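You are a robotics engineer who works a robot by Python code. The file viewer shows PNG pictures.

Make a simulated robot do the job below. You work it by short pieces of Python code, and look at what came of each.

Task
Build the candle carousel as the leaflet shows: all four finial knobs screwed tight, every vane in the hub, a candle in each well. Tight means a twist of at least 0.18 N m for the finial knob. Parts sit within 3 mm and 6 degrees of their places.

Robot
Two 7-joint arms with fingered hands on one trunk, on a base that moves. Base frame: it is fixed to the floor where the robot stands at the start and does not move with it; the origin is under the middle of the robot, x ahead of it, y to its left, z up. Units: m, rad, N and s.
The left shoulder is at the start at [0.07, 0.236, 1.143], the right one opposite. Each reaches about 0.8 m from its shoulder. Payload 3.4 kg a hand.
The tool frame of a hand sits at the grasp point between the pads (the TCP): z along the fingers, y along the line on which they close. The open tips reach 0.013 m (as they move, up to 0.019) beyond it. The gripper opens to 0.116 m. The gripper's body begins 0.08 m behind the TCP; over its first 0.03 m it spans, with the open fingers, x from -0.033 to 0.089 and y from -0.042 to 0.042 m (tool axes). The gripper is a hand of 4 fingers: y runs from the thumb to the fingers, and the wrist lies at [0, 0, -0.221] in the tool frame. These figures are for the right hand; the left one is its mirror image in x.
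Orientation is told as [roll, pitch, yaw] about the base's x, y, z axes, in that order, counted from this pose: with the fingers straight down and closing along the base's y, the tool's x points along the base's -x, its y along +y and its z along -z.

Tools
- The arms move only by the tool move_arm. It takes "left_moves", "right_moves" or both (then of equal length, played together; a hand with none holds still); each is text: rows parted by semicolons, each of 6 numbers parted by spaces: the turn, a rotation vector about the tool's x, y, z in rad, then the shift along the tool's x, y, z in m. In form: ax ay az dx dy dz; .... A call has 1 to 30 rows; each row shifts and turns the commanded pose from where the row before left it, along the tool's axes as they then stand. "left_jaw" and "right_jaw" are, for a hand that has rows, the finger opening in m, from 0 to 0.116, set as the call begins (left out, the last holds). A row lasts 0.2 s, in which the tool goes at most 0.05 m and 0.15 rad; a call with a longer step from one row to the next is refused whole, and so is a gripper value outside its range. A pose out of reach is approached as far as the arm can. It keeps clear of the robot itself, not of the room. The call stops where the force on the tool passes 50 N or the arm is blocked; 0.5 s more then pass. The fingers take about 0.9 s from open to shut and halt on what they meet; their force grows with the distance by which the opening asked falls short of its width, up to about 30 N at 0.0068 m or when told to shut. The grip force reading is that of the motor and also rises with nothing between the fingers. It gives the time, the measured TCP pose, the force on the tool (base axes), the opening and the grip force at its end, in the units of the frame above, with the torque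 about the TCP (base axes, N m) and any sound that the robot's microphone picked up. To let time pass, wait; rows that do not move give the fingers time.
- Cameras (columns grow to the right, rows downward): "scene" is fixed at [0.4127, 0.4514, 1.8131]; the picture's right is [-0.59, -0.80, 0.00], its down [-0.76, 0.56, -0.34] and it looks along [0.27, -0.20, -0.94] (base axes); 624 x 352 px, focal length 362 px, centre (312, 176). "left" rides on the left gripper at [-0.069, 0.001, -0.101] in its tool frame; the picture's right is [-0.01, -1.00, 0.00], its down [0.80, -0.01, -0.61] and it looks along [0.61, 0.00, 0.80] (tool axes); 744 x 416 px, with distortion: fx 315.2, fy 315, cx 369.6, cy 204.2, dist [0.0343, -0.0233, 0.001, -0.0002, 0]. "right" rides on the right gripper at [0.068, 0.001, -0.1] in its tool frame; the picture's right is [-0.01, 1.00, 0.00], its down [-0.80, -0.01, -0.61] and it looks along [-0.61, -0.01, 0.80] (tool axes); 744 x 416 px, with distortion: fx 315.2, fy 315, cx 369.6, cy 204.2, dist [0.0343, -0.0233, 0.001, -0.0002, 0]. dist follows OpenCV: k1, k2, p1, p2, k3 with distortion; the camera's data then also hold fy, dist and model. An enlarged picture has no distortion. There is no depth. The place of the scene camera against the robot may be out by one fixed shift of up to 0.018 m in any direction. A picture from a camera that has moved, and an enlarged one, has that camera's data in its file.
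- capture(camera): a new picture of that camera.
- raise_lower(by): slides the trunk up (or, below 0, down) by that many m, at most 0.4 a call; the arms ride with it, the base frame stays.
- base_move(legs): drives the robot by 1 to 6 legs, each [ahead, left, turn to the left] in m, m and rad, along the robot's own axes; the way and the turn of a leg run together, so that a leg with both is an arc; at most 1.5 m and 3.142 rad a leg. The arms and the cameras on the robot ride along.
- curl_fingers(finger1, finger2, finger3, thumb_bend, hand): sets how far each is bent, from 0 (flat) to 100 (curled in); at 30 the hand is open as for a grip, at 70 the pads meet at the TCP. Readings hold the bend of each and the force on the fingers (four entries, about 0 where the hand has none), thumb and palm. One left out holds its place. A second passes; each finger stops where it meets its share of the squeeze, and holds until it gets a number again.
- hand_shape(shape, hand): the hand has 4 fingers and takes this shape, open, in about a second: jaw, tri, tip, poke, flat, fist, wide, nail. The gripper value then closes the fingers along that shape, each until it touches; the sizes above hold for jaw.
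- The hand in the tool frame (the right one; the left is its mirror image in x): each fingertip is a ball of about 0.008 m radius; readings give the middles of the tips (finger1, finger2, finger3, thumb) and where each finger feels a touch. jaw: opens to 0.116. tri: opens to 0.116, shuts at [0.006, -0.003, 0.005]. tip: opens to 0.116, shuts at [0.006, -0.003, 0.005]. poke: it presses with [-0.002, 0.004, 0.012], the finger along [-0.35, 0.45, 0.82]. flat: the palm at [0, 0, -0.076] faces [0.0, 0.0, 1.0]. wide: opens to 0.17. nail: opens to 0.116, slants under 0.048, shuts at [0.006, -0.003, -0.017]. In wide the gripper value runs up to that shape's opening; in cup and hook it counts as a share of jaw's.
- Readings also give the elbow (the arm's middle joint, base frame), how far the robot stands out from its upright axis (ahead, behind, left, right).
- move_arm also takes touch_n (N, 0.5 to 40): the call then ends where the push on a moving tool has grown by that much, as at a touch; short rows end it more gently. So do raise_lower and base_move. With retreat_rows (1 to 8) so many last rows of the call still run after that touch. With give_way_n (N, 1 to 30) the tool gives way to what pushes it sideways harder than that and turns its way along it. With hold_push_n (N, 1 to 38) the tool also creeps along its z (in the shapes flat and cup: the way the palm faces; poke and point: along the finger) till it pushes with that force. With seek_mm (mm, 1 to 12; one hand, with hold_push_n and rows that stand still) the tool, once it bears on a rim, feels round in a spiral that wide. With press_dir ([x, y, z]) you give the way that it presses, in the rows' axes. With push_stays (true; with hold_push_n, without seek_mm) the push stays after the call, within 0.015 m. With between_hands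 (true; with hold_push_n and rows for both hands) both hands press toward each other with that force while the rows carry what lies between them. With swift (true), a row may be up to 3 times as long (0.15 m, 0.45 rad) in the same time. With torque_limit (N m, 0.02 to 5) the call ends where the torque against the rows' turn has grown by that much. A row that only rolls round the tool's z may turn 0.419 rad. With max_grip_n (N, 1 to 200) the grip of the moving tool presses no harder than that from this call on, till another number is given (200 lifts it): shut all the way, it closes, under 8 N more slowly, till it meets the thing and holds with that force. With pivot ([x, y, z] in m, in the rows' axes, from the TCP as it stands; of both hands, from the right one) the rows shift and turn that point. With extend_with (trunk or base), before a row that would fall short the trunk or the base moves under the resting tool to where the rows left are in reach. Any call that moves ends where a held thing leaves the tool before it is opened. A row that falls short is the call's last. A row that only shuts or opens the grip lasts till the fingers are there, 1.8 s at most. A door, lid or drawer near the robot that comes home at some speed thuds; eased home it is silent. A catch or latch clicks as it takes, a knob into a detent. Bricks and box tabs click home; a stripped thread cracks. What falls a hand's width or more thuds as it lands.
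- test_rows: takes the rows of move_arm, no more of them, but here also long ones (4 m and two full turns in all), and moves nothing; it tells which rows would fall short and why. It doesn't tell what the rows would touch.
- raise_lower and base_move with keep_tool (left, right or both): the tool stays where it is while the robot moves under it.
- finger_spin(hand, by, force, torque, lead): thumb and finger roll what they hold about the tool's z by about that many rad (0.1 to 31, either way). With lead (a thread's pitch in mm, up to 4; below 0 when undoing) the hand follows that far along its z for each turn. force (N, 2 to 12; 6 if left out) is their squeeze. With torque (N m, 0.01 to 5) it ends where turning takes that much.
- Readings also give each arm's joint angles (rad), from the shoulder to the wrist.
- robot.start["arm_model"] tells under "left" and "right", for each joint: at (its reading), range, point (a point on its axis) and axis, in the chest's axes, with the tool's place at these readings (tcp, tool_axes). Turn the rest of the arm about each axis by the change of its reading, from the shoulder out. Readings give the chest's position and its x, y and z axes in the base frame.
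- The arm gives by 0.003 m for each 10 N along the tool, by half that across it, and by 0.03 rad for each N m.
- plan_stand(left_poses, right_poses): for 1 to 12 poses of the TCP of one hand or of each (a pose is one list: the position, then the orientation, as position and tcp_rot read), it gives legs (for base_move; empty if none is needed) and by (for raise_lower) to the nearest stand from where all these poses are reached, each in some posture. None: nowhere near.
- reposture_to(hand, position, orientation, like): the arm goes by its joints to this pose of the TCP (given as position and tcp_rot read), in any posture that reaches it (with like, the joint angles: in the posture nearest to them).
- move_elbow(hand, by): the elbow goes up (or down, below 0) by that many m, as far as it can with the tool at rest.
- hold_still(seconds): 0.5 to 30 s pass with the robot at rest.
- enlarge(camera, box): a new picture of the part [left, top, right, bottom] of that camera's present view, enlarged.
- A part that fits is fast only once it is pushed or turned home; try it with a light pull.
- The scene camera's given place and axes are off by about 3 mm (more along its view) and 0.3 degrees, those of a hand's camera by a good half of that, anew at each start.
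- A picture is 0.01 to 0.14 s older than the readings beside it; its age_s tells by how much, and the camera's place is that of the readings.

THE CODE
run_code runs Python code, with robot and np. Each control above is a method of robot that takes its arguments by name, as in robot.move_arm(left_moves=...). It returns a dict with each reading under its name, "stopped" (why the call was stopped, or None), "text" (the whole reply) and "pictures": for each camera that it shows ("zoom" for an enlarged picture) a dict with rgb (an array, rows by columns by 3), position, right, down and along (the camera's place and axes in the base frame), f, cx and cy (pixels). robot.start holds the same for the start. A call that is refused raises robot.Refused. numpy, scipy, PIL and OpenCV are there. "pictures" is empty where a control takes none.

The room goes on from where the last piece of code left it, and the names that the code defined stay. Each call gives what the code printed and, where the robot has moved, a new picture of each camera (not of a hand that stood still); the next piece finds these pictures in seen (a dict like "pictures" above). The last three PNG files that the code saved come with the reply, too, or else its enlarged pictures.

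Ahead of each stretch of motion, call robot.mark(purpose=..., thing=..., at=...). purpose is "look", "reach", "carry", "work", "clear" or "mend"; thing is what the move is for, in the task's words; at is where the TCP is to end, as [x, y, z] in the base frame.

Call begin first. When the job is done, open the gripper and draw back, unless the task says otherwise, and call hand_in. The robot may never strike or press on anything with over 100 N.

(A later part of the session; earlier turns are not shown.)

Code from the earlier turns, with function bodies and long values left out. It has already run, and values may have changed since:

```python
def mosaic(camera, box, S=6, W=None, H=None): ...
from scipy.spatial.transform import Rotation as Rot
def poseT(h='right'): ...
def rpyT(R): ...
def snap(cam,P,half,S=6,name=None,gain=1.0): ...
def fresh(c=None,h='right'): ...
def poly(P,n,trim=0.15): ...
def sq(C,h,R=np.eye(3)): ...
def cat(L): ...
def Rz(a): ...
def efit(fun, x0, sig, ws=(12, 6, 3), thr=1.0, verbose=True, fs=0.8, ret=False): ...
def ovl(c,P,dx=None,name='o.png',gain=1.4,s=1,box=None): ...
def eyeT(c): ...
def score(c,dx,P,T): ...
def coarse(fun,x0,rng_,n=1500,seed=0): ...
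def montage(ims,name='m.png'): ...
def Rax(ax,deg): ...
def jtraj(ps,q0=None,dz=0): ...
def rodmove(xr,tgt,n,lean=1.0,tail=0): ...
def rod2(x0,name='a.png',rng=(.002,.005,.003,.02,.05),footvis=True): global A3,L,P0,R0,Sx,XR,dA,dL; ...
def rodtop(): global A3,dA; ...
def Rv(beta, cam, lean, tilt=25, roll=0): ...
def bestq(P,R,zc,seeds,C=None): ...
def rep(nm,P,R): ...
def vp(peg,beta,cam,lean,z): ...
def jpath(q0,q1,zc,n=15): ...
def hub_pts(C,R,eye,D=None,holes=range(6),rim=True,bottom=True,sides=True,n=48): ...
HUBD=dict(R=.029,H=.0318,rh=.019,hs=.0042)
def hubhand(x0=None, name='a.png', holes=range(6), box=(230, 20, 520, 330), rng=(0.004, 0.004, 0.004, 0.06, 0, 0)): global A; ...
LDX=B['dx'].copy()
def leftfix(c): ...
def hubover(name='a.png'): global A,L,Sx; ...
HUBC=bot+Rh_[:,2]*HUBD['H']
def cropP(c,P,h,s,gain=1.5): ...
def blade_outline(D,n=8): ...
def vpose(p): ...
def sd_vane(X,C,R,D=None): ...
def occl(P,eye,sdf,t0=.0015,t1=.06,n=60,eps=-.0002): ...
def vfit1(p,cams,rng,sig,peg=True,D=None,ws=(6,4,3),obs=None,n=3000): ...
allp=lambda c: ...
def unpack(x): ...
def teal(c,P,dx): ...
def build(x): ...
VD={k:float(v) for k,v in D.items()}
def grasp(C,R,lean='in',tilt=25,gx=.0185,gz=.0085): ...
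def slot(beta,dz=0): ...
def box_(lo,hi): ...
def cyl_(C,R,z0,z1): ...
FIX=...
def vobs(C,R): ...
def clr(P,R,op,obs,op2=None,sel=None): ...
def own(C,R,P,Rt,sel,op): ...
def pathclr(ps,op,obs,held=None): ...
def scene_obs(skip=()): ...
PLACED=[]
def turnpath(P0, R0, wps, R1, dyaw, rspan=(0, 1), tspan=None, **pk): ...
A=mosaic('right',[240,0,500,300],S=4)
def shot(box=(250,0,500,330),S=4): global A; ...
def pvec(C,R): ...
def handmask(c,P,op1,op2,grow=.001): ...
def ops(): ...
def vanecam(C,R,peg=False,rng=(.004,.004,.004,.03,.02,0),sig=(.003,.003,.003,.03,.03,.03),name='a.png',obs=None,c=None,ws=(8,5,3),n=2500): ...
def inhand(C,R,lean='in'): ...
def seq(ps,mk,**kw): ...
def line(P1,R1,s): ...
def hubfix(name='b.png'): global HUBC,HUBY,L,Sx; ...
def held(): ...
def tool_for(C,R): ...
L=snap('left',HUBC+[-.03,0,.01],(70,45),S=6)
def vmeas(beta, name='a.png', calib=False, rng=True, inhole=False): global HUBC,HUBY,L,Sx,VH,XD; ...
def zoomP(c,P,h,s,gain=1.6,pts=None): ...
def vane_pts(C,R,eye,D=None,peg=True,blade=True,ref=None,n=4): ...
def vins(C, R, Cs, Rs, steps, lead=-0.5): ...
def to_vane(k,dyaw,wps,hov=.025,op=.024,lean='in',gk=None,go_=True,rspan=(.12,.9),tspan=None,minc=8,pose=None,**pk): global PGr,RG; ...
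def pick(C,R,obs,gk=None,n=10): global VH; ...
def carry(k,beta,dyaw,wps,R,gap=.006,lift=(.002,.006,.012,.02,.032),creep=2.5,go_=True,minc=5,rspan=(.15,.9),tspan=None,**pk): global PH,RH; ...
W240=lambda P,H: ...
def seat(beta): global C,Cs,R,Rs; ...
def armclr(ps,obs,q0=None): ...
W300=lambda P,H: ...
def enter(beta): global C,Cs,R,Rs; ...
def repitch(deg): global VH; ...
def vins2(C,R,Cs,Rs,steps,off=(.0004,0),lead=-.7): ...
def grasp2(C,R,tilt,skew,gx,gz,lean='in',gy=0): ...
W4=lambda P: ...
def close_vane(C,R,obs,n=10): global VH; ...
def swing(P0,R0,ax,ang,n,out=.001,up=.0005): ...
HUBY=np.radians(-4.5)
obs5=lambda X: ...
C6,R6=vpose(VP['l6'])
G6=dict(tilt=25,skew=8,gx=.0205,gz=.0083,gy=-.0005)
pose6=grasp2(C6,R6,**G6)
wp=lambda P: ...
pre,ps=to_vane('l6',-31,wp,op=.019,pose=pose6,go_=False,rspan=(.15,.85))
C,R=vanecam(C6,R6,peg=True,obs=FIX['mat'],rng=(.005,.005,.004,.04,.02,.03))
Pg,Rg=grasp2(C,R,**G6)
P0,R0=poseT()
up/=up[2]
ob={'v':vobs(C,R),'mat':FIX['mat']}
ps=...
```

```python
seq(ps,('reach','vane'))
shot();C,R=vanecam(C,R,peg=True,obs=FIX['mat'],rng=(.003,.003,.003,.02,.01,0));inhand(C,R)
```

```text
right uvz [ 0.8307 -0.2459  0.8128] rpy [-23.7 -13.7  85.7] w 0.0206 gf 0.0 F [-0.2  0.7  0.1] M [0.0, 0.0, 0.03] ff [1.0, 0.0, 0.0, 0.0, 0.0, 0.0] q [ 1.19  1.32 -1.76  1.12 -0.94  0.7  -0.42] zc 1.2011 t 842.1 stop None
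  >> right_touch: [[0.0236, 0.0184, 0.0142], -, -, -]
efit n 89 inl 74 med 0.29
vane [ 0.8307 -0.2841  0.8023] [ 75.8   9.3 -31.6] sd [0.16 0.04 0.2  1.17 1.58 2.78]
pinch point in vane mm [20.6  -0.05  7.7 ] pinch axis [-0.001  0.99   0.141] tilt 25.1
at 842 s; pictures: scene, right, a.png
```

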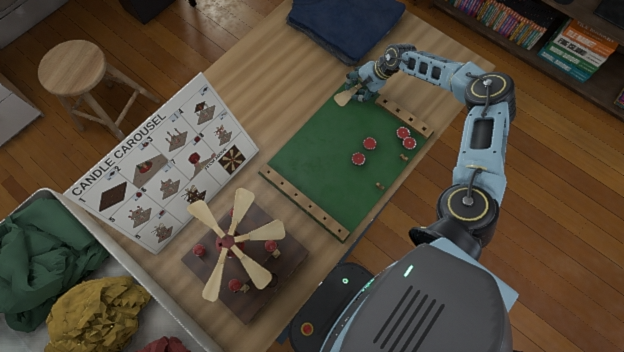

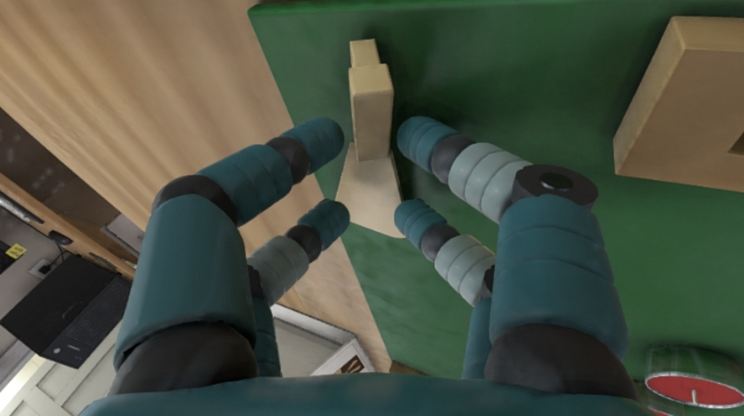

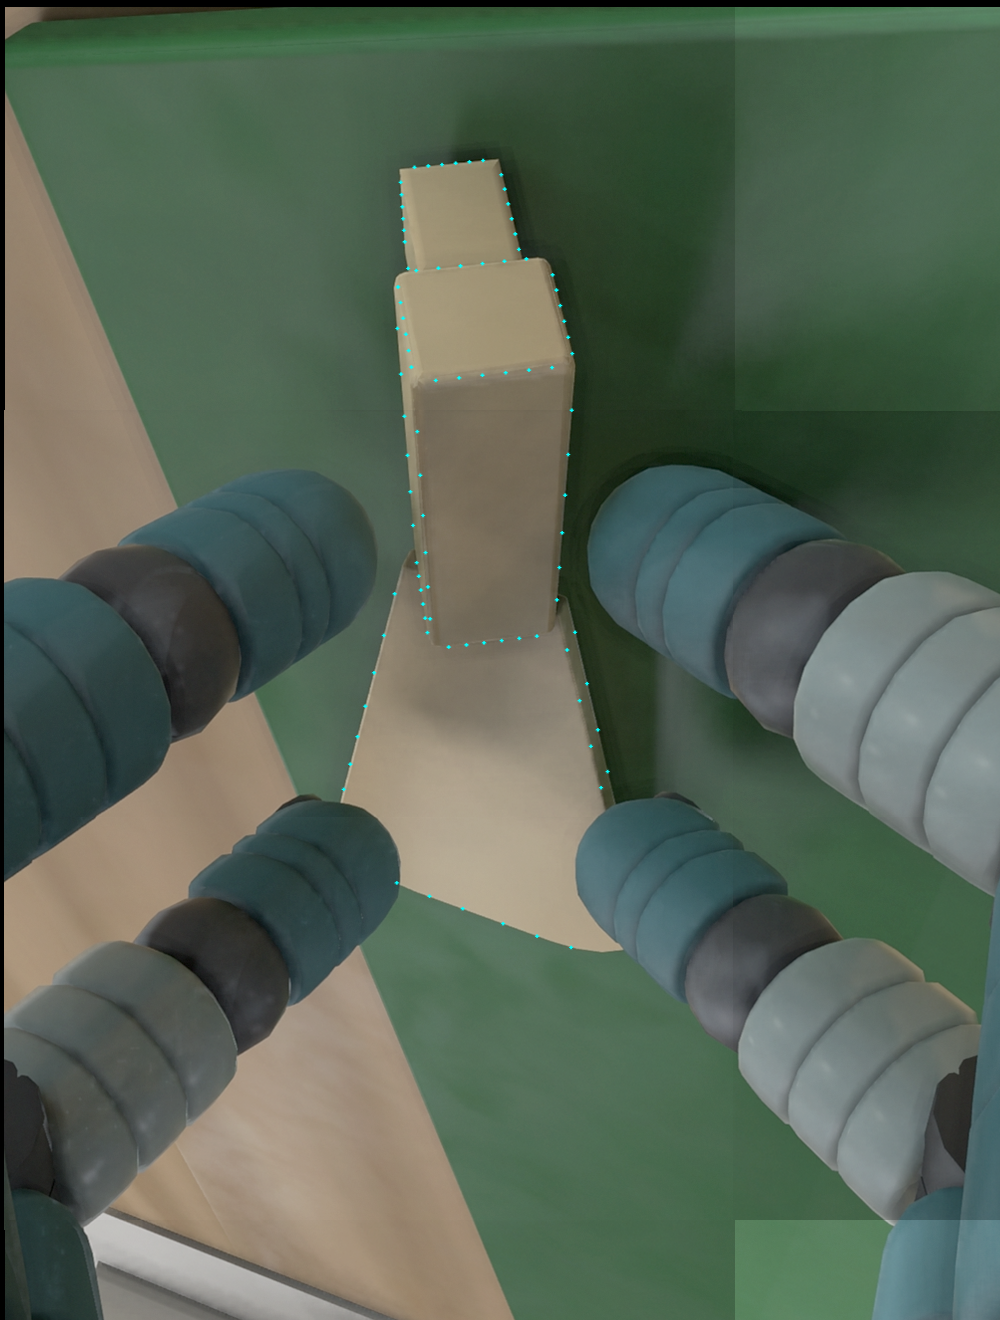

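```python
C,R=close_vane(C,R,FIX['mat'],n=12)
hubfix()
```

```text
right uvz [ 0.8315 -0.2464  0.812 ] rpy [-23.7 -13.7  85.7] w 0.0062 gf 12.5 F [-0.1  0.2  0.4] M [0.02, 0.01, -0.01] ff [9.9, 0.0, 0.0, 0.0, 9.8, 0.0] q [ 1.19  1.32 -1.76  1.12 -0.94  0.7  -0.42] zc 1.201 t 843.9 stop None
  >> right_mean force: [-0.06, 0.07, 0.32]
  >> right_touch: [[0.0197, 0.0053, 0.0036], -, -, [0.0186, -0.0057, 0.004]]
efit n 74 inl 53 med 0.43
vane [ 0.8298 -0.2836  0.8026] [ 73.6   9.8 -28.7] sd [0.17 0.04 0.19 1.25 2.75 2.98]
pinch point in vane mm [20.24  0.56  6.7 ] pinch axis [-0.03   0.996  0.085] tilt 26.4
efit n 69 inl 53 med 0.5
hub [0.7376 0.359  1.0125] -5.42
at 844 s; pictures: scene, right, a.png, b.png
```

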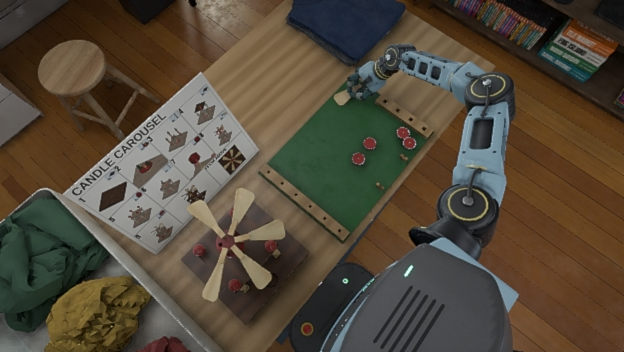

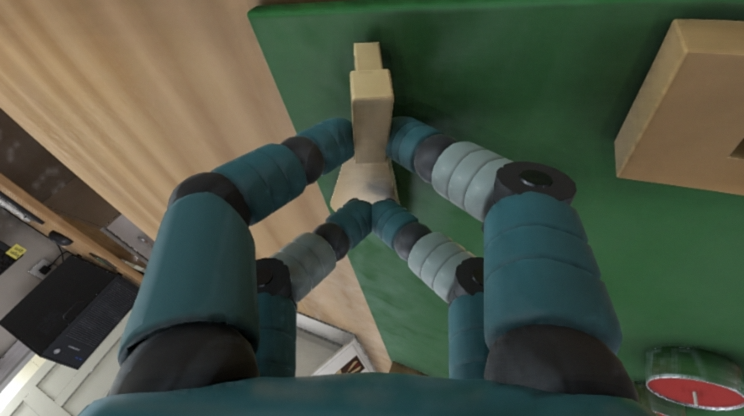

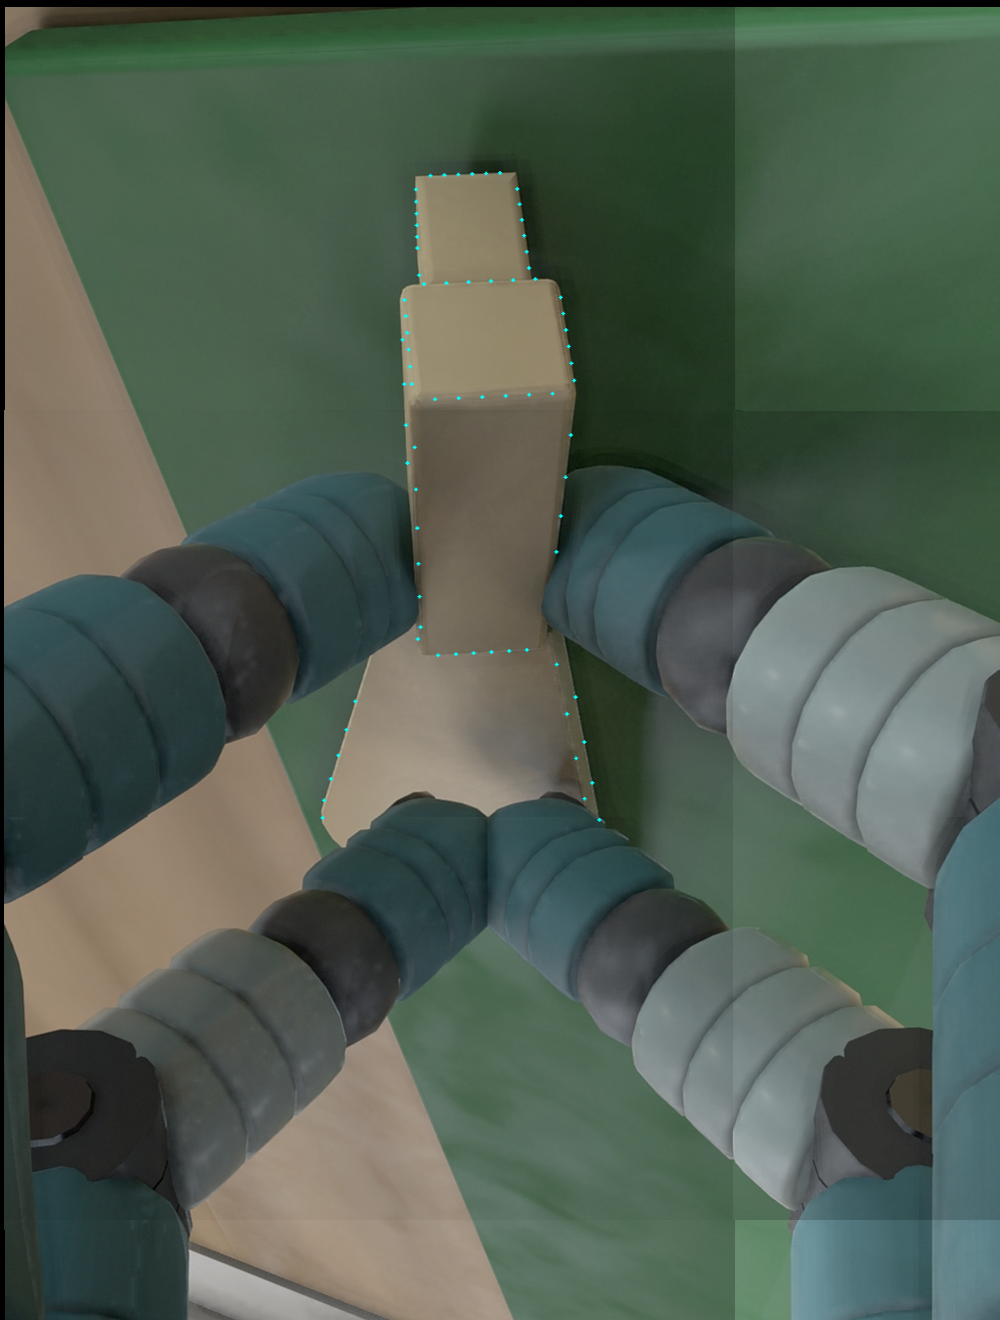

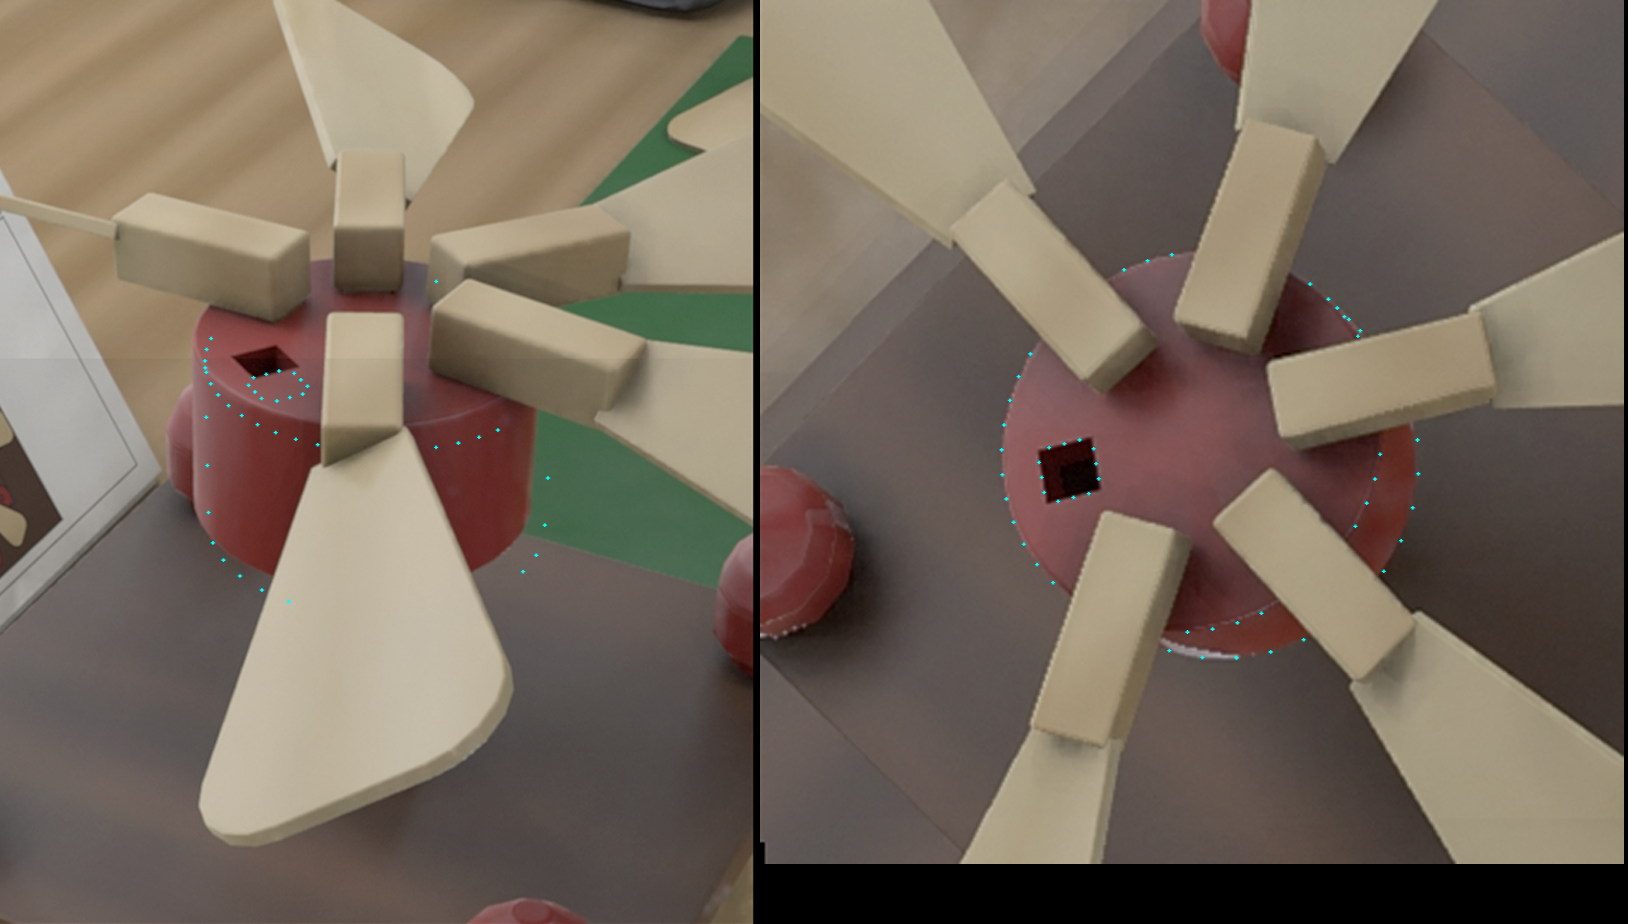

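```python
P0,R0=poseT();Gp=P0+R0@[.019,.0011,.0045]
y=R.T@R0[:,1];Q_=Rax(R[:,0],.9*np.degrees(np.arcsin(y[2])))@Rax(R[:,2],-.5*np.degrees(np.arcsin(y[0])));C2,R2=Gp+Q_@(C-Gp),Q_@R
VH=inhand(C2,R2)
wp=lambda P,H:[np.r_[P[0]-.005,P[1]+.03,.93],np.r_[.79,.02,H[2]+.025],np.r_[H[0]+.002,H[1]-.002,H[2]+.04]]
pre,ps=carry('l6',60,-25,wp,np.eye(3),go_=False,rspan=(.1,.8),creep=2,gap=.008)
print(pathclr(pre,.008,scene_obs(['l6']),held()))
print(np.array(jtraj(pre+ps))[::3].round(2));print(armclr(pre+ps,scene_obs()))
```

```text
pinch point in vane mm [20.24  0.56  6.7 ] pinch axis [-0.015  1.     0.009] tilt 26.5
25 [('mat', 36.6, 'mat', 33.9), ('mat', 45.9, 'mat', 43.2), ('mat', 61.3, 'mat', 58.6), ('mat', 82.4, 'mat', 79.7), ('mat', 107.4, 'mat', 104.6), ('mat', 133.6, 'mat', 130.1), ('mat', 156.8, 'mat', 152.6), ('mat', 178.5, 'mat', 173.6), ('mat', 200.2, 'mat', 194.6), ('c4', 218.5, 'mat', 215.7), ('v300', 228.8, 'v300', 195.0), ('v300', 195.7, 'v300', 162.8), ('v300', 161.3, 'v300', 129.5), ('v300', 126.7, 'v300', 94.9), ('v300', 94.9, 'v300', 64.3), ('v300', 69.8, 'v300', 47.7), ('v300', 58.1, 'v300', 39.4), ('v300', 43.5, 'v300', 39.2), ('v300', 40.1, 'v300', 37.2), ('v300', 44.9, 'v300', 33.0), ('v0', 42.5, 'v300', 30.7), ('v0', 34.4, 'v0', 21.4), ('v0', 26.5, 'v0', 9.1), ('v0', 21.5, 'v0', 6.0), ('v0', 19.6, 'v0', 6.2)]
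every row is in reach
[('mat', 3.5, 'mat', 0.8), ('mat', 7.5, 'mat', 4.8), ('mat', 13.5, 'mat', 10.8), ('mat', 21.5, 'mat', 18.8), ('mat', 33.5, 'mat', 30.8)]
[[ 1.2   1.32 -1.76  1.12 -0.95  0.71 -0.41  0.  ]
 [ 1.25  1.35 -1.76  1.16 -1.01  0.74 -0.36  0.  ]
 [ 1.31  1.4  -1.75  1.24 -1.09  0.78 -0.28  0.  ]
 [ 1.44  1.52 -1.7   1.48 -1.29  0.91 -0.04  0.  ]
 [ 1.56  1.57 -1.59  1.82 -1.44  1.12  0.44  0.  ]
 [ 1.67  1.47 -1.49  2.03 -1.43  1.3   0.9   0.  ]
 [ 1.72  1.22 -1.46  2.13 -1.43  1.32  1.37  0.  ]
 [ 1.73  0.88 -1.47  2.1  -1.5   1.25  1.81  0.  ]
 [ 1.76  0.48 -1.5   1.92 -1.58  1.22  2.09  0.  ]
 [ 1.74  0.28 -1.55  1.81 -1.66  1.18  2.18  0.  ]]
((152, 'crack'), 0.38)
at 844 s; pictures: scene
```

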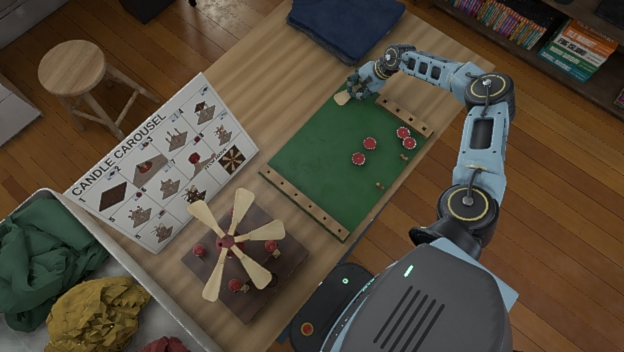

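```python
carry('l6',60,-25,wp,np.eye(3),rspan=(.1,.8),creep=2,minc=4,gap=.009)
def vmeas2(beta,name='a.png',inhole=False,useL=True):
    global VH,A,L,HUBY,LDX2
    P0,R0=poseT();A=mosaic('right',[230,0,520,300],S=4);A['kind']='right';A['dx']=None;fresh(A)
    hubo=FIX['hub']
    C,R=P0+R0@VH[0],R0@VH[1]
    C,R=vanecam(C,R,peg=not inhole,c=A,rng=(.0015,.0015,.0015,.03,.04,.06),name=None,ws=(6,4,3),n=2000)
    free=[k for k in range(6) if k*60 not in PLACED]
    def hubmodel(c,dx,Cv,Rv,right):
        e=eyeT(c)+dx;oth=[vobs(*slot(j)) for j in PLACED]
        def vis(P,obs): 
            m=~handmask(c,P-dx,*ops(),grow=.003)
            for o in obs: m&=~occl(P,e,o,t0=.0015,eps=.0004,t1=.12)
            return m
        me=vobs(Cv,Rv)
        P,T=hub_pts(HUBC,Rz(HUBY),e,holes=free,bottom=not right,sides=not right,n=72);m=vis(P,oth+[me]);Ls=[(P[m],T[m])]
        for i,j in enumerate(PLACED):
            Cj,Rj=slot(j);P,T=vane_pts(Cj,Rj,e,peg=False,blade=False,n=4);m=vis(P,oth[:i]+oth[i+1:]+[me]);Ls.append((P[m],T[m]))
        P,T=cat(Ls);return P-HUBC,T
    # right camera against the hub
    dx=np.zeros(3)
    for it in range(2):
        Ph,Th=hubmodel(A,dx,C+dx,R,True);d0=dx.copy()
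        f=lambda x:[(A,np.r_[d0+x[:3],0,0,0],HUBC+Ph@Rz(x[3]).T,Th@Rz(x[3]).T)]
        x=coarse(f,np.zeros(4),(.004,.004,.003,.04),n=2000) if it==0 else np.zeros(4)
        x=efit(f,x,[.003,.003,.003,.03],ws=(6,4,3));dx=d0+x[:3];HUBY+=x[3]
    Ph,Th=hubmodel(A,dx,C+dx,R,True);C=C+dx
    L=snap('left',HUBC+[0.01,0.015,0.005],(60,50),S=6);ld=LDX2.copy()
    Pl,Tl=hubmodel(L,ld,C,R,False)
    f=lambda x:[(L,np.r_[ld+x,LDX[3:]],HUBC+Pl,Tl)]
    x=coarse(f,np.zeros(3),(.004,.002,.004),n=1200);x=efit(f,x,[.002,.002,.002],ws=(5,3,2));ld=ld+x;Pl,Tl=hubmodel(L,ld,C,R,False);LDX2=ld
    V=[]
    for c,d in((A,dx),(L,ld)):
        e=eyeT(c)+d;P,T=vane_pts(C,R,e,peg=True,n=6);m=~handmask(c,P-dx,*ops(),grow=.002)&~occl(P,e,vobs(C,R))&(sd_vane(P,C,R)>-.0005)&((P[:,2]>HUBC[2]+.0005)|(np.linalg.norm((P-HUBC)[:,:2],axis=1)>.03))
        for j in PLACED: m&=~occl(P,e,vobs(*slot(j)),t0=0,eps=.0005,t1=.12)
        V.append(((P[m]-C)@R,T[m]@R))
    def f(x):
        Rr=R@Rot.from_rotvec(x[3:6]).as_matrix();Cc=C+R@x[:3];Rh=Rz(x[12]);o=[]
        for (c,d,Pp,Tp),(Pv,Tv) in zip(((A,np.r_[dx+x[6:9],0,0,0],Ph,Th),(L,np.r_[ld+x[9:12],LDX[3:]],Pl,Tl)),V):
            o.append((c,d,np.r_[HUBC+Pp@Rh.T,Cc+Pv@Rr.T],np.r_[Tp@Rh.T,Tv@Rr.T]))
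        return o if useL else o[:1]
    x=efit(f,np.zeros(13),[.002]*3+[.03]*3+[.002]*6+[.02],ws=(8,5,3,2));o=f(x)
    C,R=C+R@x[:3],R@Rot.from_rotvec(x[3:6]).as_matrix();HUBY+=x[12];dx=dx+x[6:9];A['dx']=np.r_[dx,0,0,0]
    montage([ovl(A,o[0][2],o[0][1],None)[:1000,100:1100]]+([ovl(L,o[1][2],o[1][1],None,s=1.6)[::-1,::-1]] if useL else []),name)
    VH=inhand(C-dx,R);Cs,Rs=slot(beta)
    print('peg end - hole (rad,tan,up) mm',(Rs.T@(C-R[:,2]*VD['pl']-Cs)*1000).round(2),'turn',np.degrees(Rot.from_matrix(Rs.T@R).as_rotvec()).round(2),'hub yaw',np.degrees(HUBY).round(2),'dx',(dx*1000).round(1),'ldx',(ld*1000).round(1))
    return C,R,Cs,Rs
LDX2=LDX[:3].copy()
C,R,Cs,Rs=vmeas2(60)
```

```text
25 [('mat', 36.6, 'mat', 33.9), ('mat', 45.9, 'mat', 43.2), ('mat', 61.3, 'mat', 58.6), ('mat', 82.4, 'mat', 79.7), ('mat', 107.5, 'mat', 104.7), ('mat', 133.7, 'mat', 130.2), ('mat', 157.0, 'mat', 152.8), ('mat', 178.8, 'mat', 173.9), ('mat', 200.7, 'mat', 195.1), ('c4', 219.1, 'mat', 216.2), ('v300', 229.2, 'v300', 195.4), ('v300', 196.2, 'v300', 163.3), ('v300', 161.9, 'v300', 130.1), ('v300', 127.4, 'v300', 95.6), ('v300', 95.7, 'v300', 65.2), ('v300', 70.7, 'v300', 48.6), ('v300', 59.1, 'v300', 40.4), ('v300', 44.4, 'v300', 40.2), ('v300', 41.1, 'v300', 38.1), ('v300', 45.9, 'v300', 34.0), ('v0', 43.5, 'v300', 31.7), ('v0', 35.4, 'v0', 22.4), ('v0', 27.3, 'v0', 10.0), ('v0', 22.0, 'v0', 6.0), ('v0', 20.2, 'v0', 6.2)]
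every row is in reach
right uvz [0.7684 0.4014 1.0559] rpy [  0.3 -28.6  55.3] w 0.0062 gf 11.8 F [ 0.7  0.4 -0.3] M [-0.02, 0.0, 0.02] ff [11.0, 0.0, 0.1, 0.0, 11.0, 0.0] q [ 1.74  0.29 -1.58  1.84 -1.69  1.15  2.2 ] zc 1.2024 t 851.1 stop None
  >> right_touch: [[0.019, 0.0049, 0.0044], -, -, [0.0194, -0.0068, 0.0043]]
efit n 50 inl 33 med 0.58
vane [0.7495 0.3728 1.0382] [54.7 -0.3  0.8] sd [0.24 0.05 0.26 1.22 2.43 4.18]
efit n 62 inl 25 med 1.32
efit n 62 inl 25 med 1.36
efit n 167 inl 74 med 1.09
efit n 336 inl 187 med 0.87
pinch point in vane mm [21.37  1.09  5.81] pinch axis [-0.014  0.999  0.038] tilt 27.9
peg end - hole (rad,tan,up) mm [-0.85 -2.58 11.74] turn [-1.98 -0.73  0.45] hub yaw -5.62 dx [ 0.1  0.2 -1.9] ldx [-2.   1.2 -0.2]
at 851 s; pictures: scene, right
```

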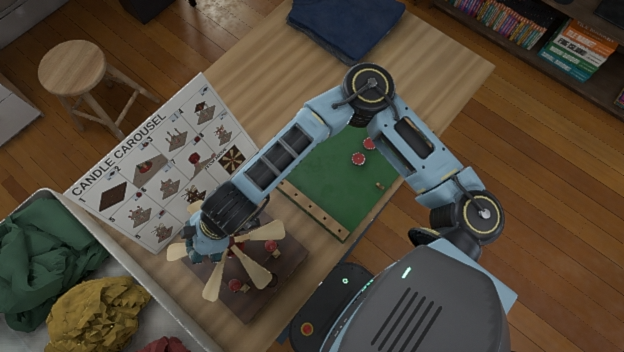

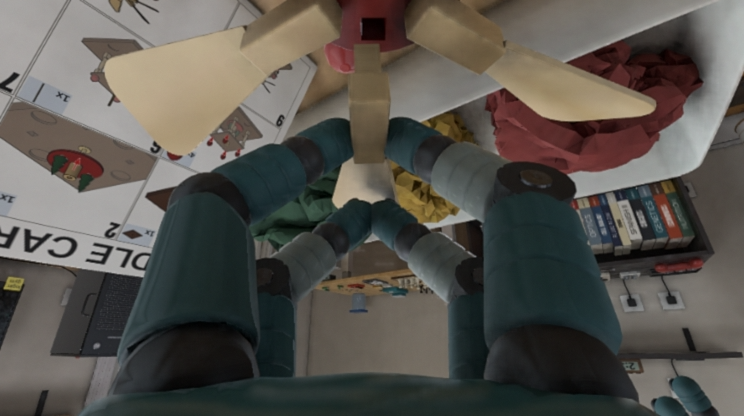

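View /workdir/runs/start0/a.png

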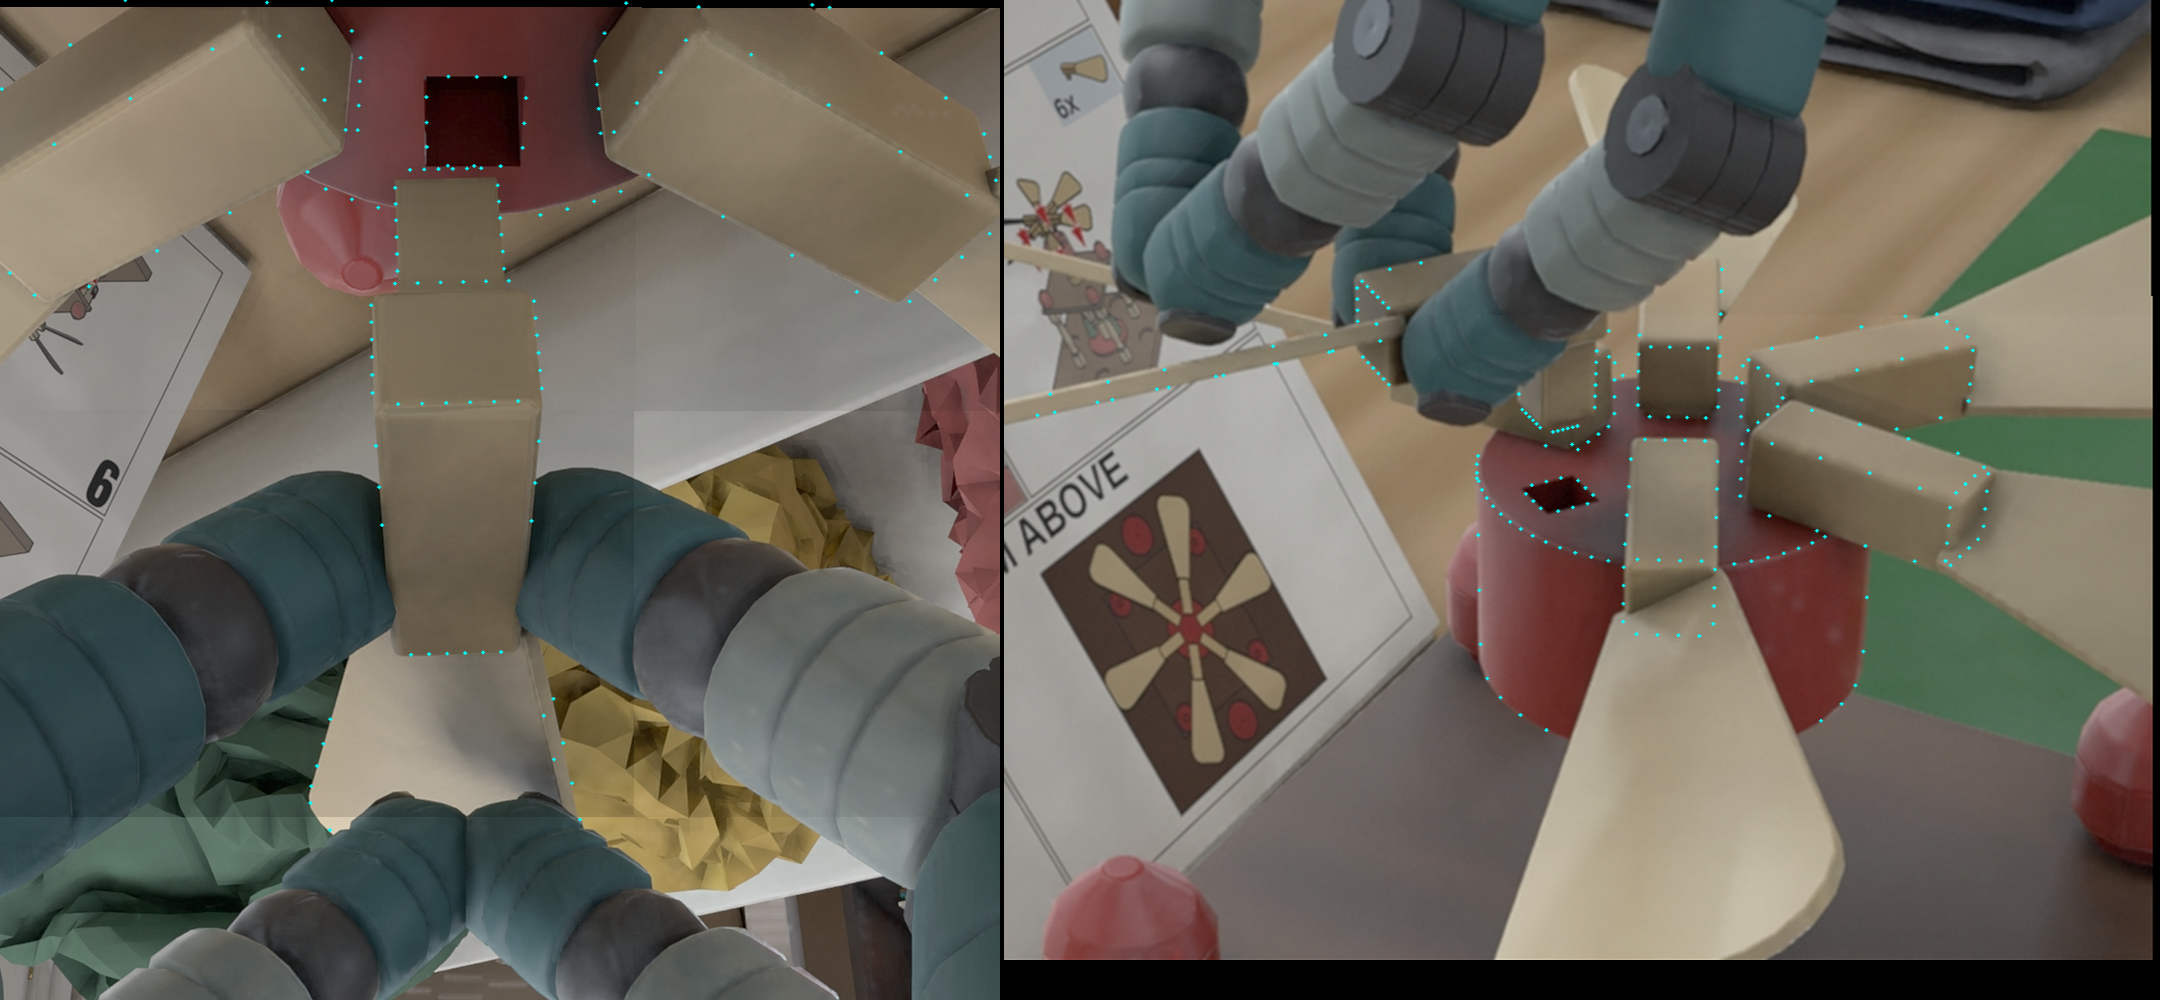

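```python
def vmeas2(beta,name='a.png',inhole=False,useL=True,dps=(0,2.5),dx0=None):
    global VH,A,L,HUBY,LDX2
    P0,R0=poseT();A=mosaic('right',[230,0,520,300],S=4);A['kind']='right';A['dx']=None;fresh(A)
    Cb,Rb=P0+R0@VH[0],R0@VH[1];Gp=P0+R0@[.019,.0011,.0045];best=None
    for dp in dps:
        Q_=Rax(Rb[:,1],dp);Cx,Rx=vanecam(Gp+Q_@(Cb-Gp),Q_@Rb,peg=not inhole,c=A,rng=(.001,.0012,.001,.02,.02,.04),name=None,ws=(6,4,3),n=1200)
        e=eyeT(A);P,T=vane_pts(Cx,Rx,e,peg=not inhole,n=6);m=~handmask(A,P,*ops())&~occl(P,e,vobs(Cx,Rx));s=score(A,None,P[m],T[m]);print('score',s)
        if best is None or s>best[0]: best=(s,Cx,Rx)
    _,C,R=best
    free=[k for k in range(6) if k*60 not in PLACED]
    def hubmodel(c,dx,Cv,Rv,right):
        e=eyeT(c)+dx;obs=[vobs(*slot(j)) for j in PLACED]+[vobs(Cv,Rv)]
        Ls=[hub_pts(HUBC,Rz(HUBY),e,holes=[],bottom=not right,sides=not right,n=120)]
        for k in free:
            Rk=Rz(HUBY+k*np.pi/3);Ls.append(poly(sq(HUBC+Rk@[HUBD['rh'],0,0],HUBD['hs'],Rk),7 if right else 4,0.15))
        P,T=cat(Ls);m=~handmask(c,P-dx,*ops(),grow=.003)
        for o in obs: m&=~occl(P,e,o,t0=0,eps=.0007,t1=.12)
        return P[m]-HUBC,T[m]
    dx=np.zeros(3) if dx0 is None else np.array(dx0)
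    for it in range(2):
        Ph,Th=hubmodel(A,dx,C+dx,R,True);d0=dx.copy()
        f=lambda x:[(A,np.r_[d0+x[:3],0,0,0],HUBC+Ph@Rz(x[3]).T,Th@Rz(x[3]).T)]
        x=coarse(f,np.zeros(4),(.003,.003,.003,.03),n=2000) if it==0 else np.zeros(4)
        x=efit(f,x,[.003,.003,.003,.02],ws=(6,4,3));dx=d0+x[:3];HUBY+=x[3]
    Ph,Th=hubmodel(A,dx,C+dx,R,True);C=C+dx
    L=snap('left',HUBC+[0.02,0.015,0.005],(50,40),S=6);ld=LDX2.copy()
    Pl,Tl=hubmodel(L,ld,C,R,False)
    f=lambda x:[(L,np.r_[ld+x,LDX[3:]],HUBC+Pl,Tl)]
    x=coarse(f,np.zeros(3),(.003,.001,.003),n=1200);x=efit(f,x,[.002,.001,.002],ws=(5,3,2));ld=ld+x;Pl,Tl=hubmodel(L,ld,C,R,False);LDX2=ld
    V=[]
    for c,d in((A,dx),(L,ld)):
        e=eyeT(c)+d;P,T=vane_pts(C,R,e,peg=True,n=6);m=~handmask(c,P-dx,*ops(),grow=.002)&~occl(P,e,vobs(C,R))&(sd_vane(P,C,R)>-.0005)&((P[:,2]>HUBC[2]+.0005)|(np.linalg.norm((P-HUBC)[:,:2],axis=1)>.03))
        for j in PLACED: m&=~occl(P,e,vobs(*slot(j)),t0=0,eps=.0005,t1=.12)
        V.append(((P[m]-C)@R,T[m]@R))
    def f(x):
        Rr=R@Rot.from_rotvec(x[3:6]).as_matrix();Cc=C+R@x[:3];Rh=Rz(x[12]);o=[]
        for (c,d,Pp,Tp),(Pv,Tv) in zip(((A,np.r_[dx+x[6:9],0,0,0],Ph,Th),(L,np.r_[ld+x[9:12],LDX[3:]],Pl,Tl)),V):
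            o.append((c,d,np.r_[HUBC+Pp@Rh.T,Cc+Pv@Rr.T],np.r_[Tp@Rh.T,Tv@Rr.T]))
        return o if useL else o[:1]
    x=efit(f,np.zeros(13),[.002]*3+[.03]*3+[.002]*3+[.002,.001,.002]+[.02],ws=(6,4,3,2));o=f(x)
    C,R=C+R@x[:3],R@Rot.from_rotvec(x[3:6]).as_matrix();HUBY+=x[12];dx=dx+x[6:9];A['dx']=np.r_[dx,0,0,0]
    montage([ovl(A,o[0][2],o[0][1],None)[:1000,100:1100]]+([ovl(L,o[1][2],o[1][1],None,s=2.1)[::-1,::-1]] if useL else []),name)
    VH=inhand(C-dx,R);Cs,Rs=slot(beta)
    print('peg end - hole (rad,tan,up) mm',(Rs.T@(C-R[:,2]*VD['pl']-Cs)*1000).round(2),'turn',np.degrees(Rot.from_matrix(Rs.T@R).as_rotvec()).round(2),'hub yaw',np.degrees(HUBY).round(2),'dx',(dx*1000).round(1),'ldx',(ld*1000).round(1))
    return C,R,Cs,Rs
C,R,Cs,Rs=vmeas2(60,name='d.png')
```

```text
efit n 69 inl 43 med 0.76
vane [0.7495 0.3719 1.0391] [54.8 -0.9 -2. ] sd [0.18 0.03 0.17 1.09 2.5  3.23]
score 2.7672968628841406
efit n 70 inl 55 med 0.48
vane [0.7504 0.3732 1.0387] [54.9  0.5 -1.9] sd [0.16 0.03 0.16 1.39 2.9  3.31]
score 2.6598110577309804
efit n 35 inl 24 med 0.45
efit n 34 inl 26 med 0.42
efit n 69 inl 54 med 0.51
efit n 208 inl 142 med 0.52
pinch point in vane mm [21.14  1.1   5.88] pinch axis [-0.015  0.999  0.039] tilt 27.6
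peg end - hole (rad,tan,up) mm [-3.03 -2.36 15.02] turn [-2.05 -1.01 -0.97] hub yaw -4.26 dx [-1.8 -1.5  1.6] ldx [-2.5  2.1  0.4]
at 851 s; pictures: none, as the robot has not moved
```

View /workdir/runs/start0/d.png

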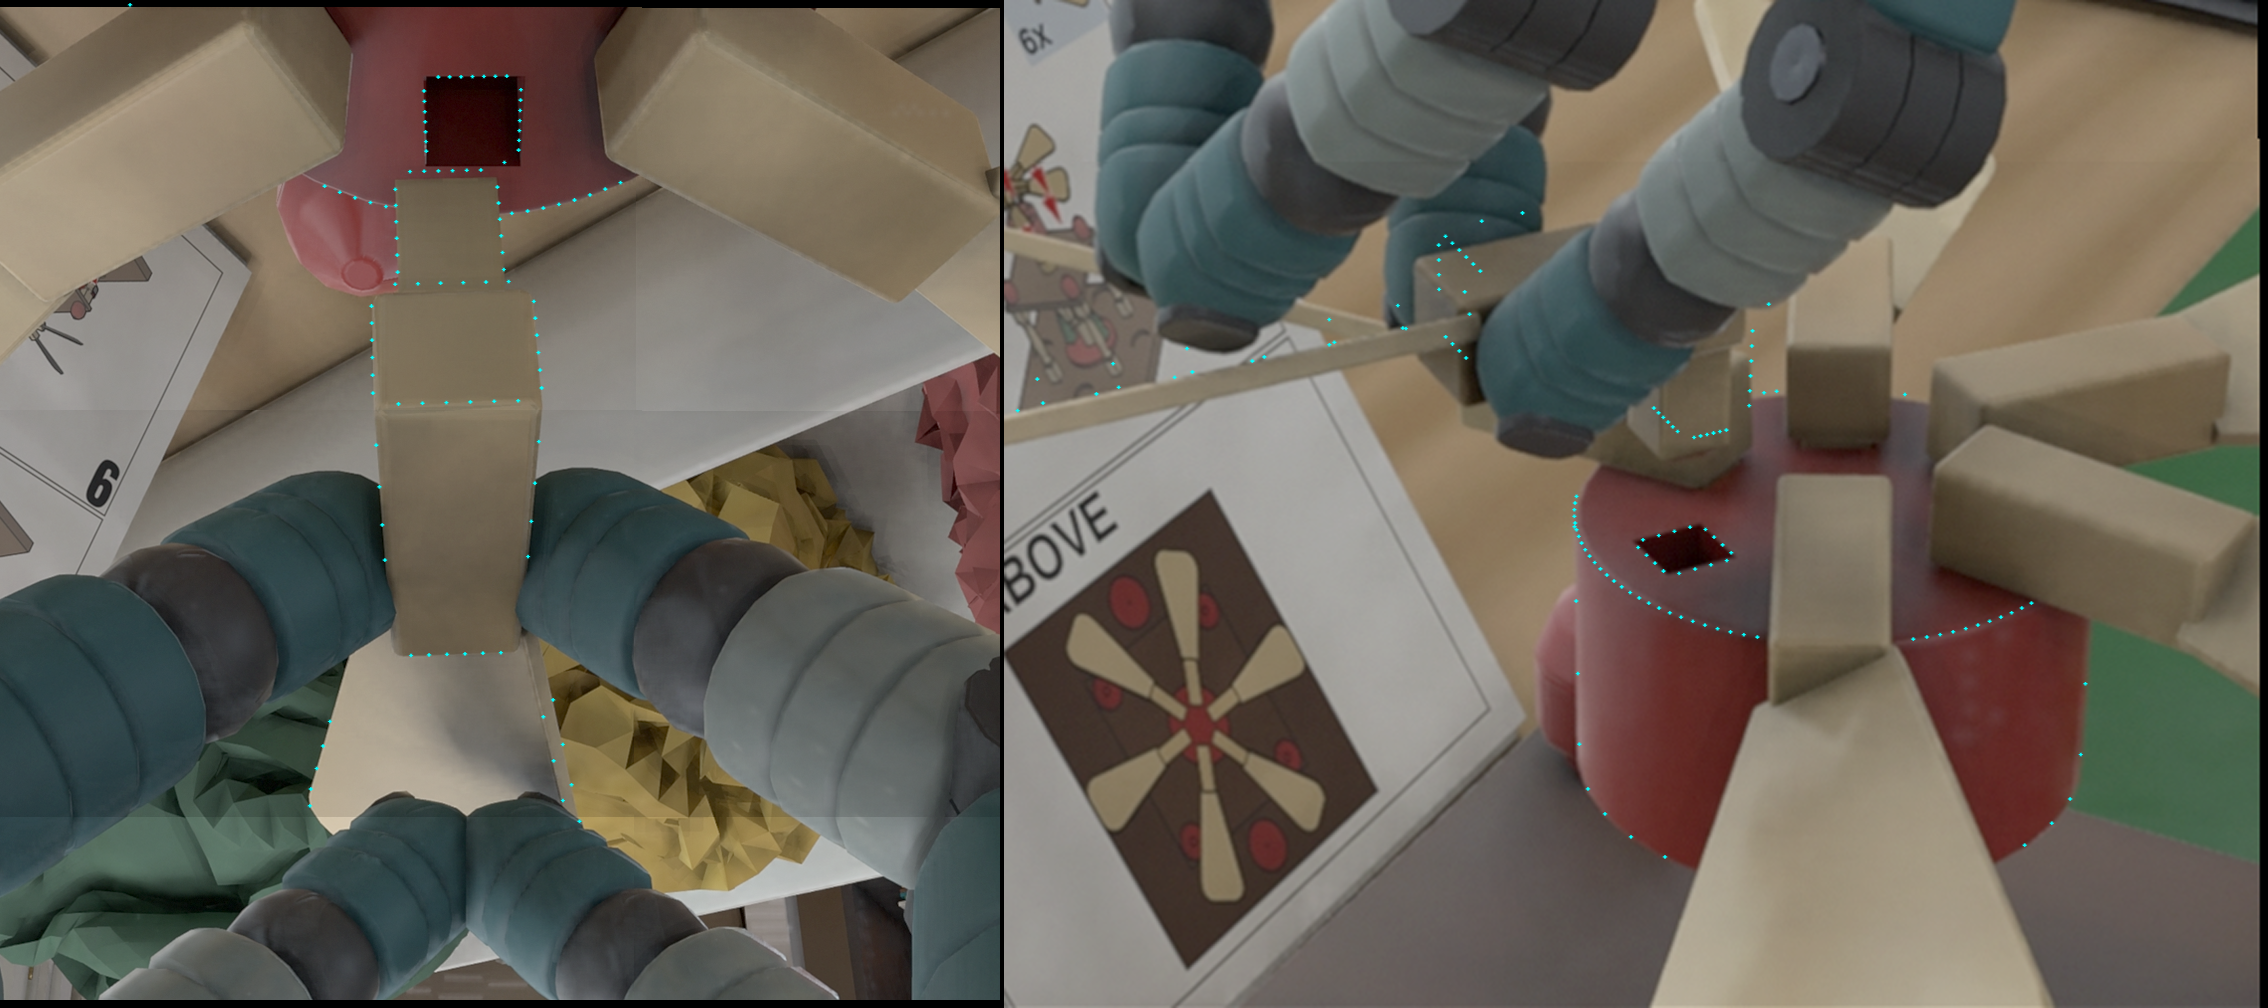

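```python
def vmeas3(beta,name='d.png',inhole=False,dp=0,dx0=None,vr=(.001,.0012,.001,.015,.012,.04)):
    global VH,A,L,HUBY,LDX2
    P0,R0=poseT();A=mosaic('right',[230,0,520,300],S=4);A['kind']='right';A['dx']=None;fresh(A)
    Cb,Rb=P0+R0@VH[0],R0@VH[1];Gp=P0+R0@[.019,.0011,.0045]
    Q_=Rax(Rb[:,1],dp);C,R=vanecam(Gp+Q_@(Cb-Gp),Q_@Rb,peg=not inhole,c=A,rng=vr,name=None,ws=(6,4,3),n=1200)
    free=[k for k in range(6) if k*60 not in PLACED]
    def hubmodel(c,dx,Cv,Rv,right):
        e=eyeT(c)+dx;obs=[vobs(*slot(j)) for j in PLACED]+[vobs(Cv,Rv)]
        Ls=[hub_pts(HUBC,Rz(HUBY),e,holes=[],bottom=not right,sides=not right,n=120)]
        for k in free:
            Rk=Rz(HUBY+k*np.pi/3);Ls.append(poly(sq(HUBC+Rk@[HUBD['rh'],0,0],HUBD['hs'],Rk),7 if right else 4,0.15))
        P,T=cat(Ls);m=~handmask(c,P-dx,*ops(),grow=.003)
        for o in obs: m&=~occl(P,e,o,t0=0,eps=.0004,t1=.12)
        return P[m]-HUBC,T[m]
    def vmodel(c,d,C,R,dx):
        e=eyeT(c)+d;P,T=vane_pts(C,R,e,peg=True,n=6);m=~handmask(c,P-dx,*ops(),grow=.002)&~occl(P,e,vobs(C,R))&(sd_vane(P,C,R)>-.0005)&((P[:,2]>HUBC[2]+.0005)|(np.linalg.norm((P-HUBC)[:,:2],axis=1)>.03))
        for j in PLACED: m&=~occl(P,e,vobs(*slot(j)),t0=0,eps=.0005,t1=.12)
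        return (P[m]-C)@R,T[m]@R
    dx=np.array(dx0,float)
    for it in range(2):
        Ph,Th=hubmodel(A,dx,C+dx,R,True);d0=dx.copy()
        f=lambda x:[(A,np.r_[d0+x[:3],0,0,0],HUBC+Ph@Rz(x[3]).T,Th@Rz(x[3]).T)]
        x=coarse(f,np.zeros(4),(.0015,.0015,.0015,.02),n=1200) if it==0 else np.zeros(4)
        x=efit(f,x,[.001,.001,.001,.02],ws=(5,4,3));dx=d0+x[:3];HUBY+=x[3]
    C=C+dx
    L=snap('left',HUBC+[0.02,0.015,0.005],(50,40),S=6);ld=LDX2.copy()
    Pl,Tl=hubmodel(L,ld,C,R,False)
    f=lambda x:[(L,np.r_[ld+x,LDX[3:]],HUBC+Pl,Tl)]
    x=coarse(f,np.zeros(3),(.003,.001,.003),n=1200);x=efit(f,x,[.002,.001,.002],ws=(5,3,2));ld=ld+x;LDX2=ld
    ray=C-eyeT(A)-dx;ray/=np.linalg.norm(ray);Pv,Tv=vmodel(L,ld,C,R,dx)
    f=lambda x:[(L,np.r_[ld,LDX[3:]],C+ray*x[0]+R[:,1]*x[2]+Pv@(R@Rax([0,1,0],np.degrees(x[1]))).T,Tv@R.T)]
    x=coarse(f,np.zeros(3),(.0035,.02,.0005),n=900);print('ray shift',(x*[1000,57.3,1000]).round(2));C=C+ray*x[0];dx=dx+ray*x[0]
    Ph,Th=hubmodel(A,dx,C,R,True);Pl,Tl=hubmodel(L,ld,C,R,False);V=[vmodel(A,dx,C,R,dx),vmodel(L,ld,C,R,dx)]
    def f(x):
        Rr=R@Rot.from_rotvec(x[3:6]).as_matrix();Cc=C+R@x[:3];Rh=Rz(x[12]);o=[]
        for (c,d,Pp,Tp),(Pv,Tv) in zip(((A,np.r_[dx+x[6:9],0,0,0],Ph,Th),(L,np.r_[ld+x[9:12],LDX[3:]],Pl,Tl)),V):
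            o.append((c,d,np.r_[HUBC+Pp@Rh.T,Cc+Pv@Rr.T],np.r_[Tp@Rh.T,Tv@Rr.T]))
        return o
    x=efit(f,np.zeros(13),[.002]*3+[.03]*3+[.002]*3+[.002,.001,.002]+[.02],ws=(5,4,3,2));o=f(x)
    C,R=C+R@x[:3],R@Rot.from_rotvec(x[3:6]).as_matrix();HUBY+=x[12];dx=dx+x[6:9];A['dx']=np.r_[dx,0,0,0]
    montage([ovl(A,o[0][2],o[0][1],None)[:1000,100:1100],ovl(L,o[1][2],o[1][1],None,s=2.1)[::-1,::-1]],name)
    VH=inhand(C-dx,R);Cs,Rs=slot(beta)
    print('peg end - hole (rad,tan,up) mm',(Rs.T@(C-R[:,2]*VD['pl']-Cs)*1000).round(2),'turn',np.degrees(Rot.from_matrix(Rs.T@R).as_rotvec()).round(2),'hub yaw',np.degrees(HUBY).round(2),'dx',(dx*1000).round(1),'ldx',(ld*1000).round(1))
    return C,R,Cs,Rs
P0,R0=poseT();Rx=Rz(np.radians(54.9))@Rax([0,1,0],.5)@Rax([1,0,0],-1.9);VH=inhand(np.array([.7504,.3732,1.0387]),Rx)
C,R,Cs,Rs=vmeas3(60,dx0=[-.001,-.0005,0],vr=None)
```

```text
pinch point in vane mm [20.06  1.    6.41] pinch axis [-0.013  0.999  0.036] tilt 29.1
efit n 69 inl 55 med 0.52
vane [0.7506 0.3733 1.0383] [54.8 -0.5 -2. ] sd [0.16 0.03 0.16 1.13 2.64 3.54]
efit n 38 inl 26 med 0.48
efit n 38 inl 23 med 0.37
efit n 73 inl 51 med 0.64
ray shift [ 2.24  0.92 -0.08]
efit n 226 inl 162 med 0.62
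pinch point in vane mm [20.02  1.05  6.44] pinch axis [-0.014  0.999  0.035] tilt 28.7
peg end - hole (rad,tan,up) mm [-0.61 -2.36 12.96] turn [-1.87  0.12 -0.91] hub yaw -4.25 dx [-0.8 -0.1 -0.3] ldx [-2.8  2.9  0.9]
at 851 s; pictures: none, as the robot has not moved
```

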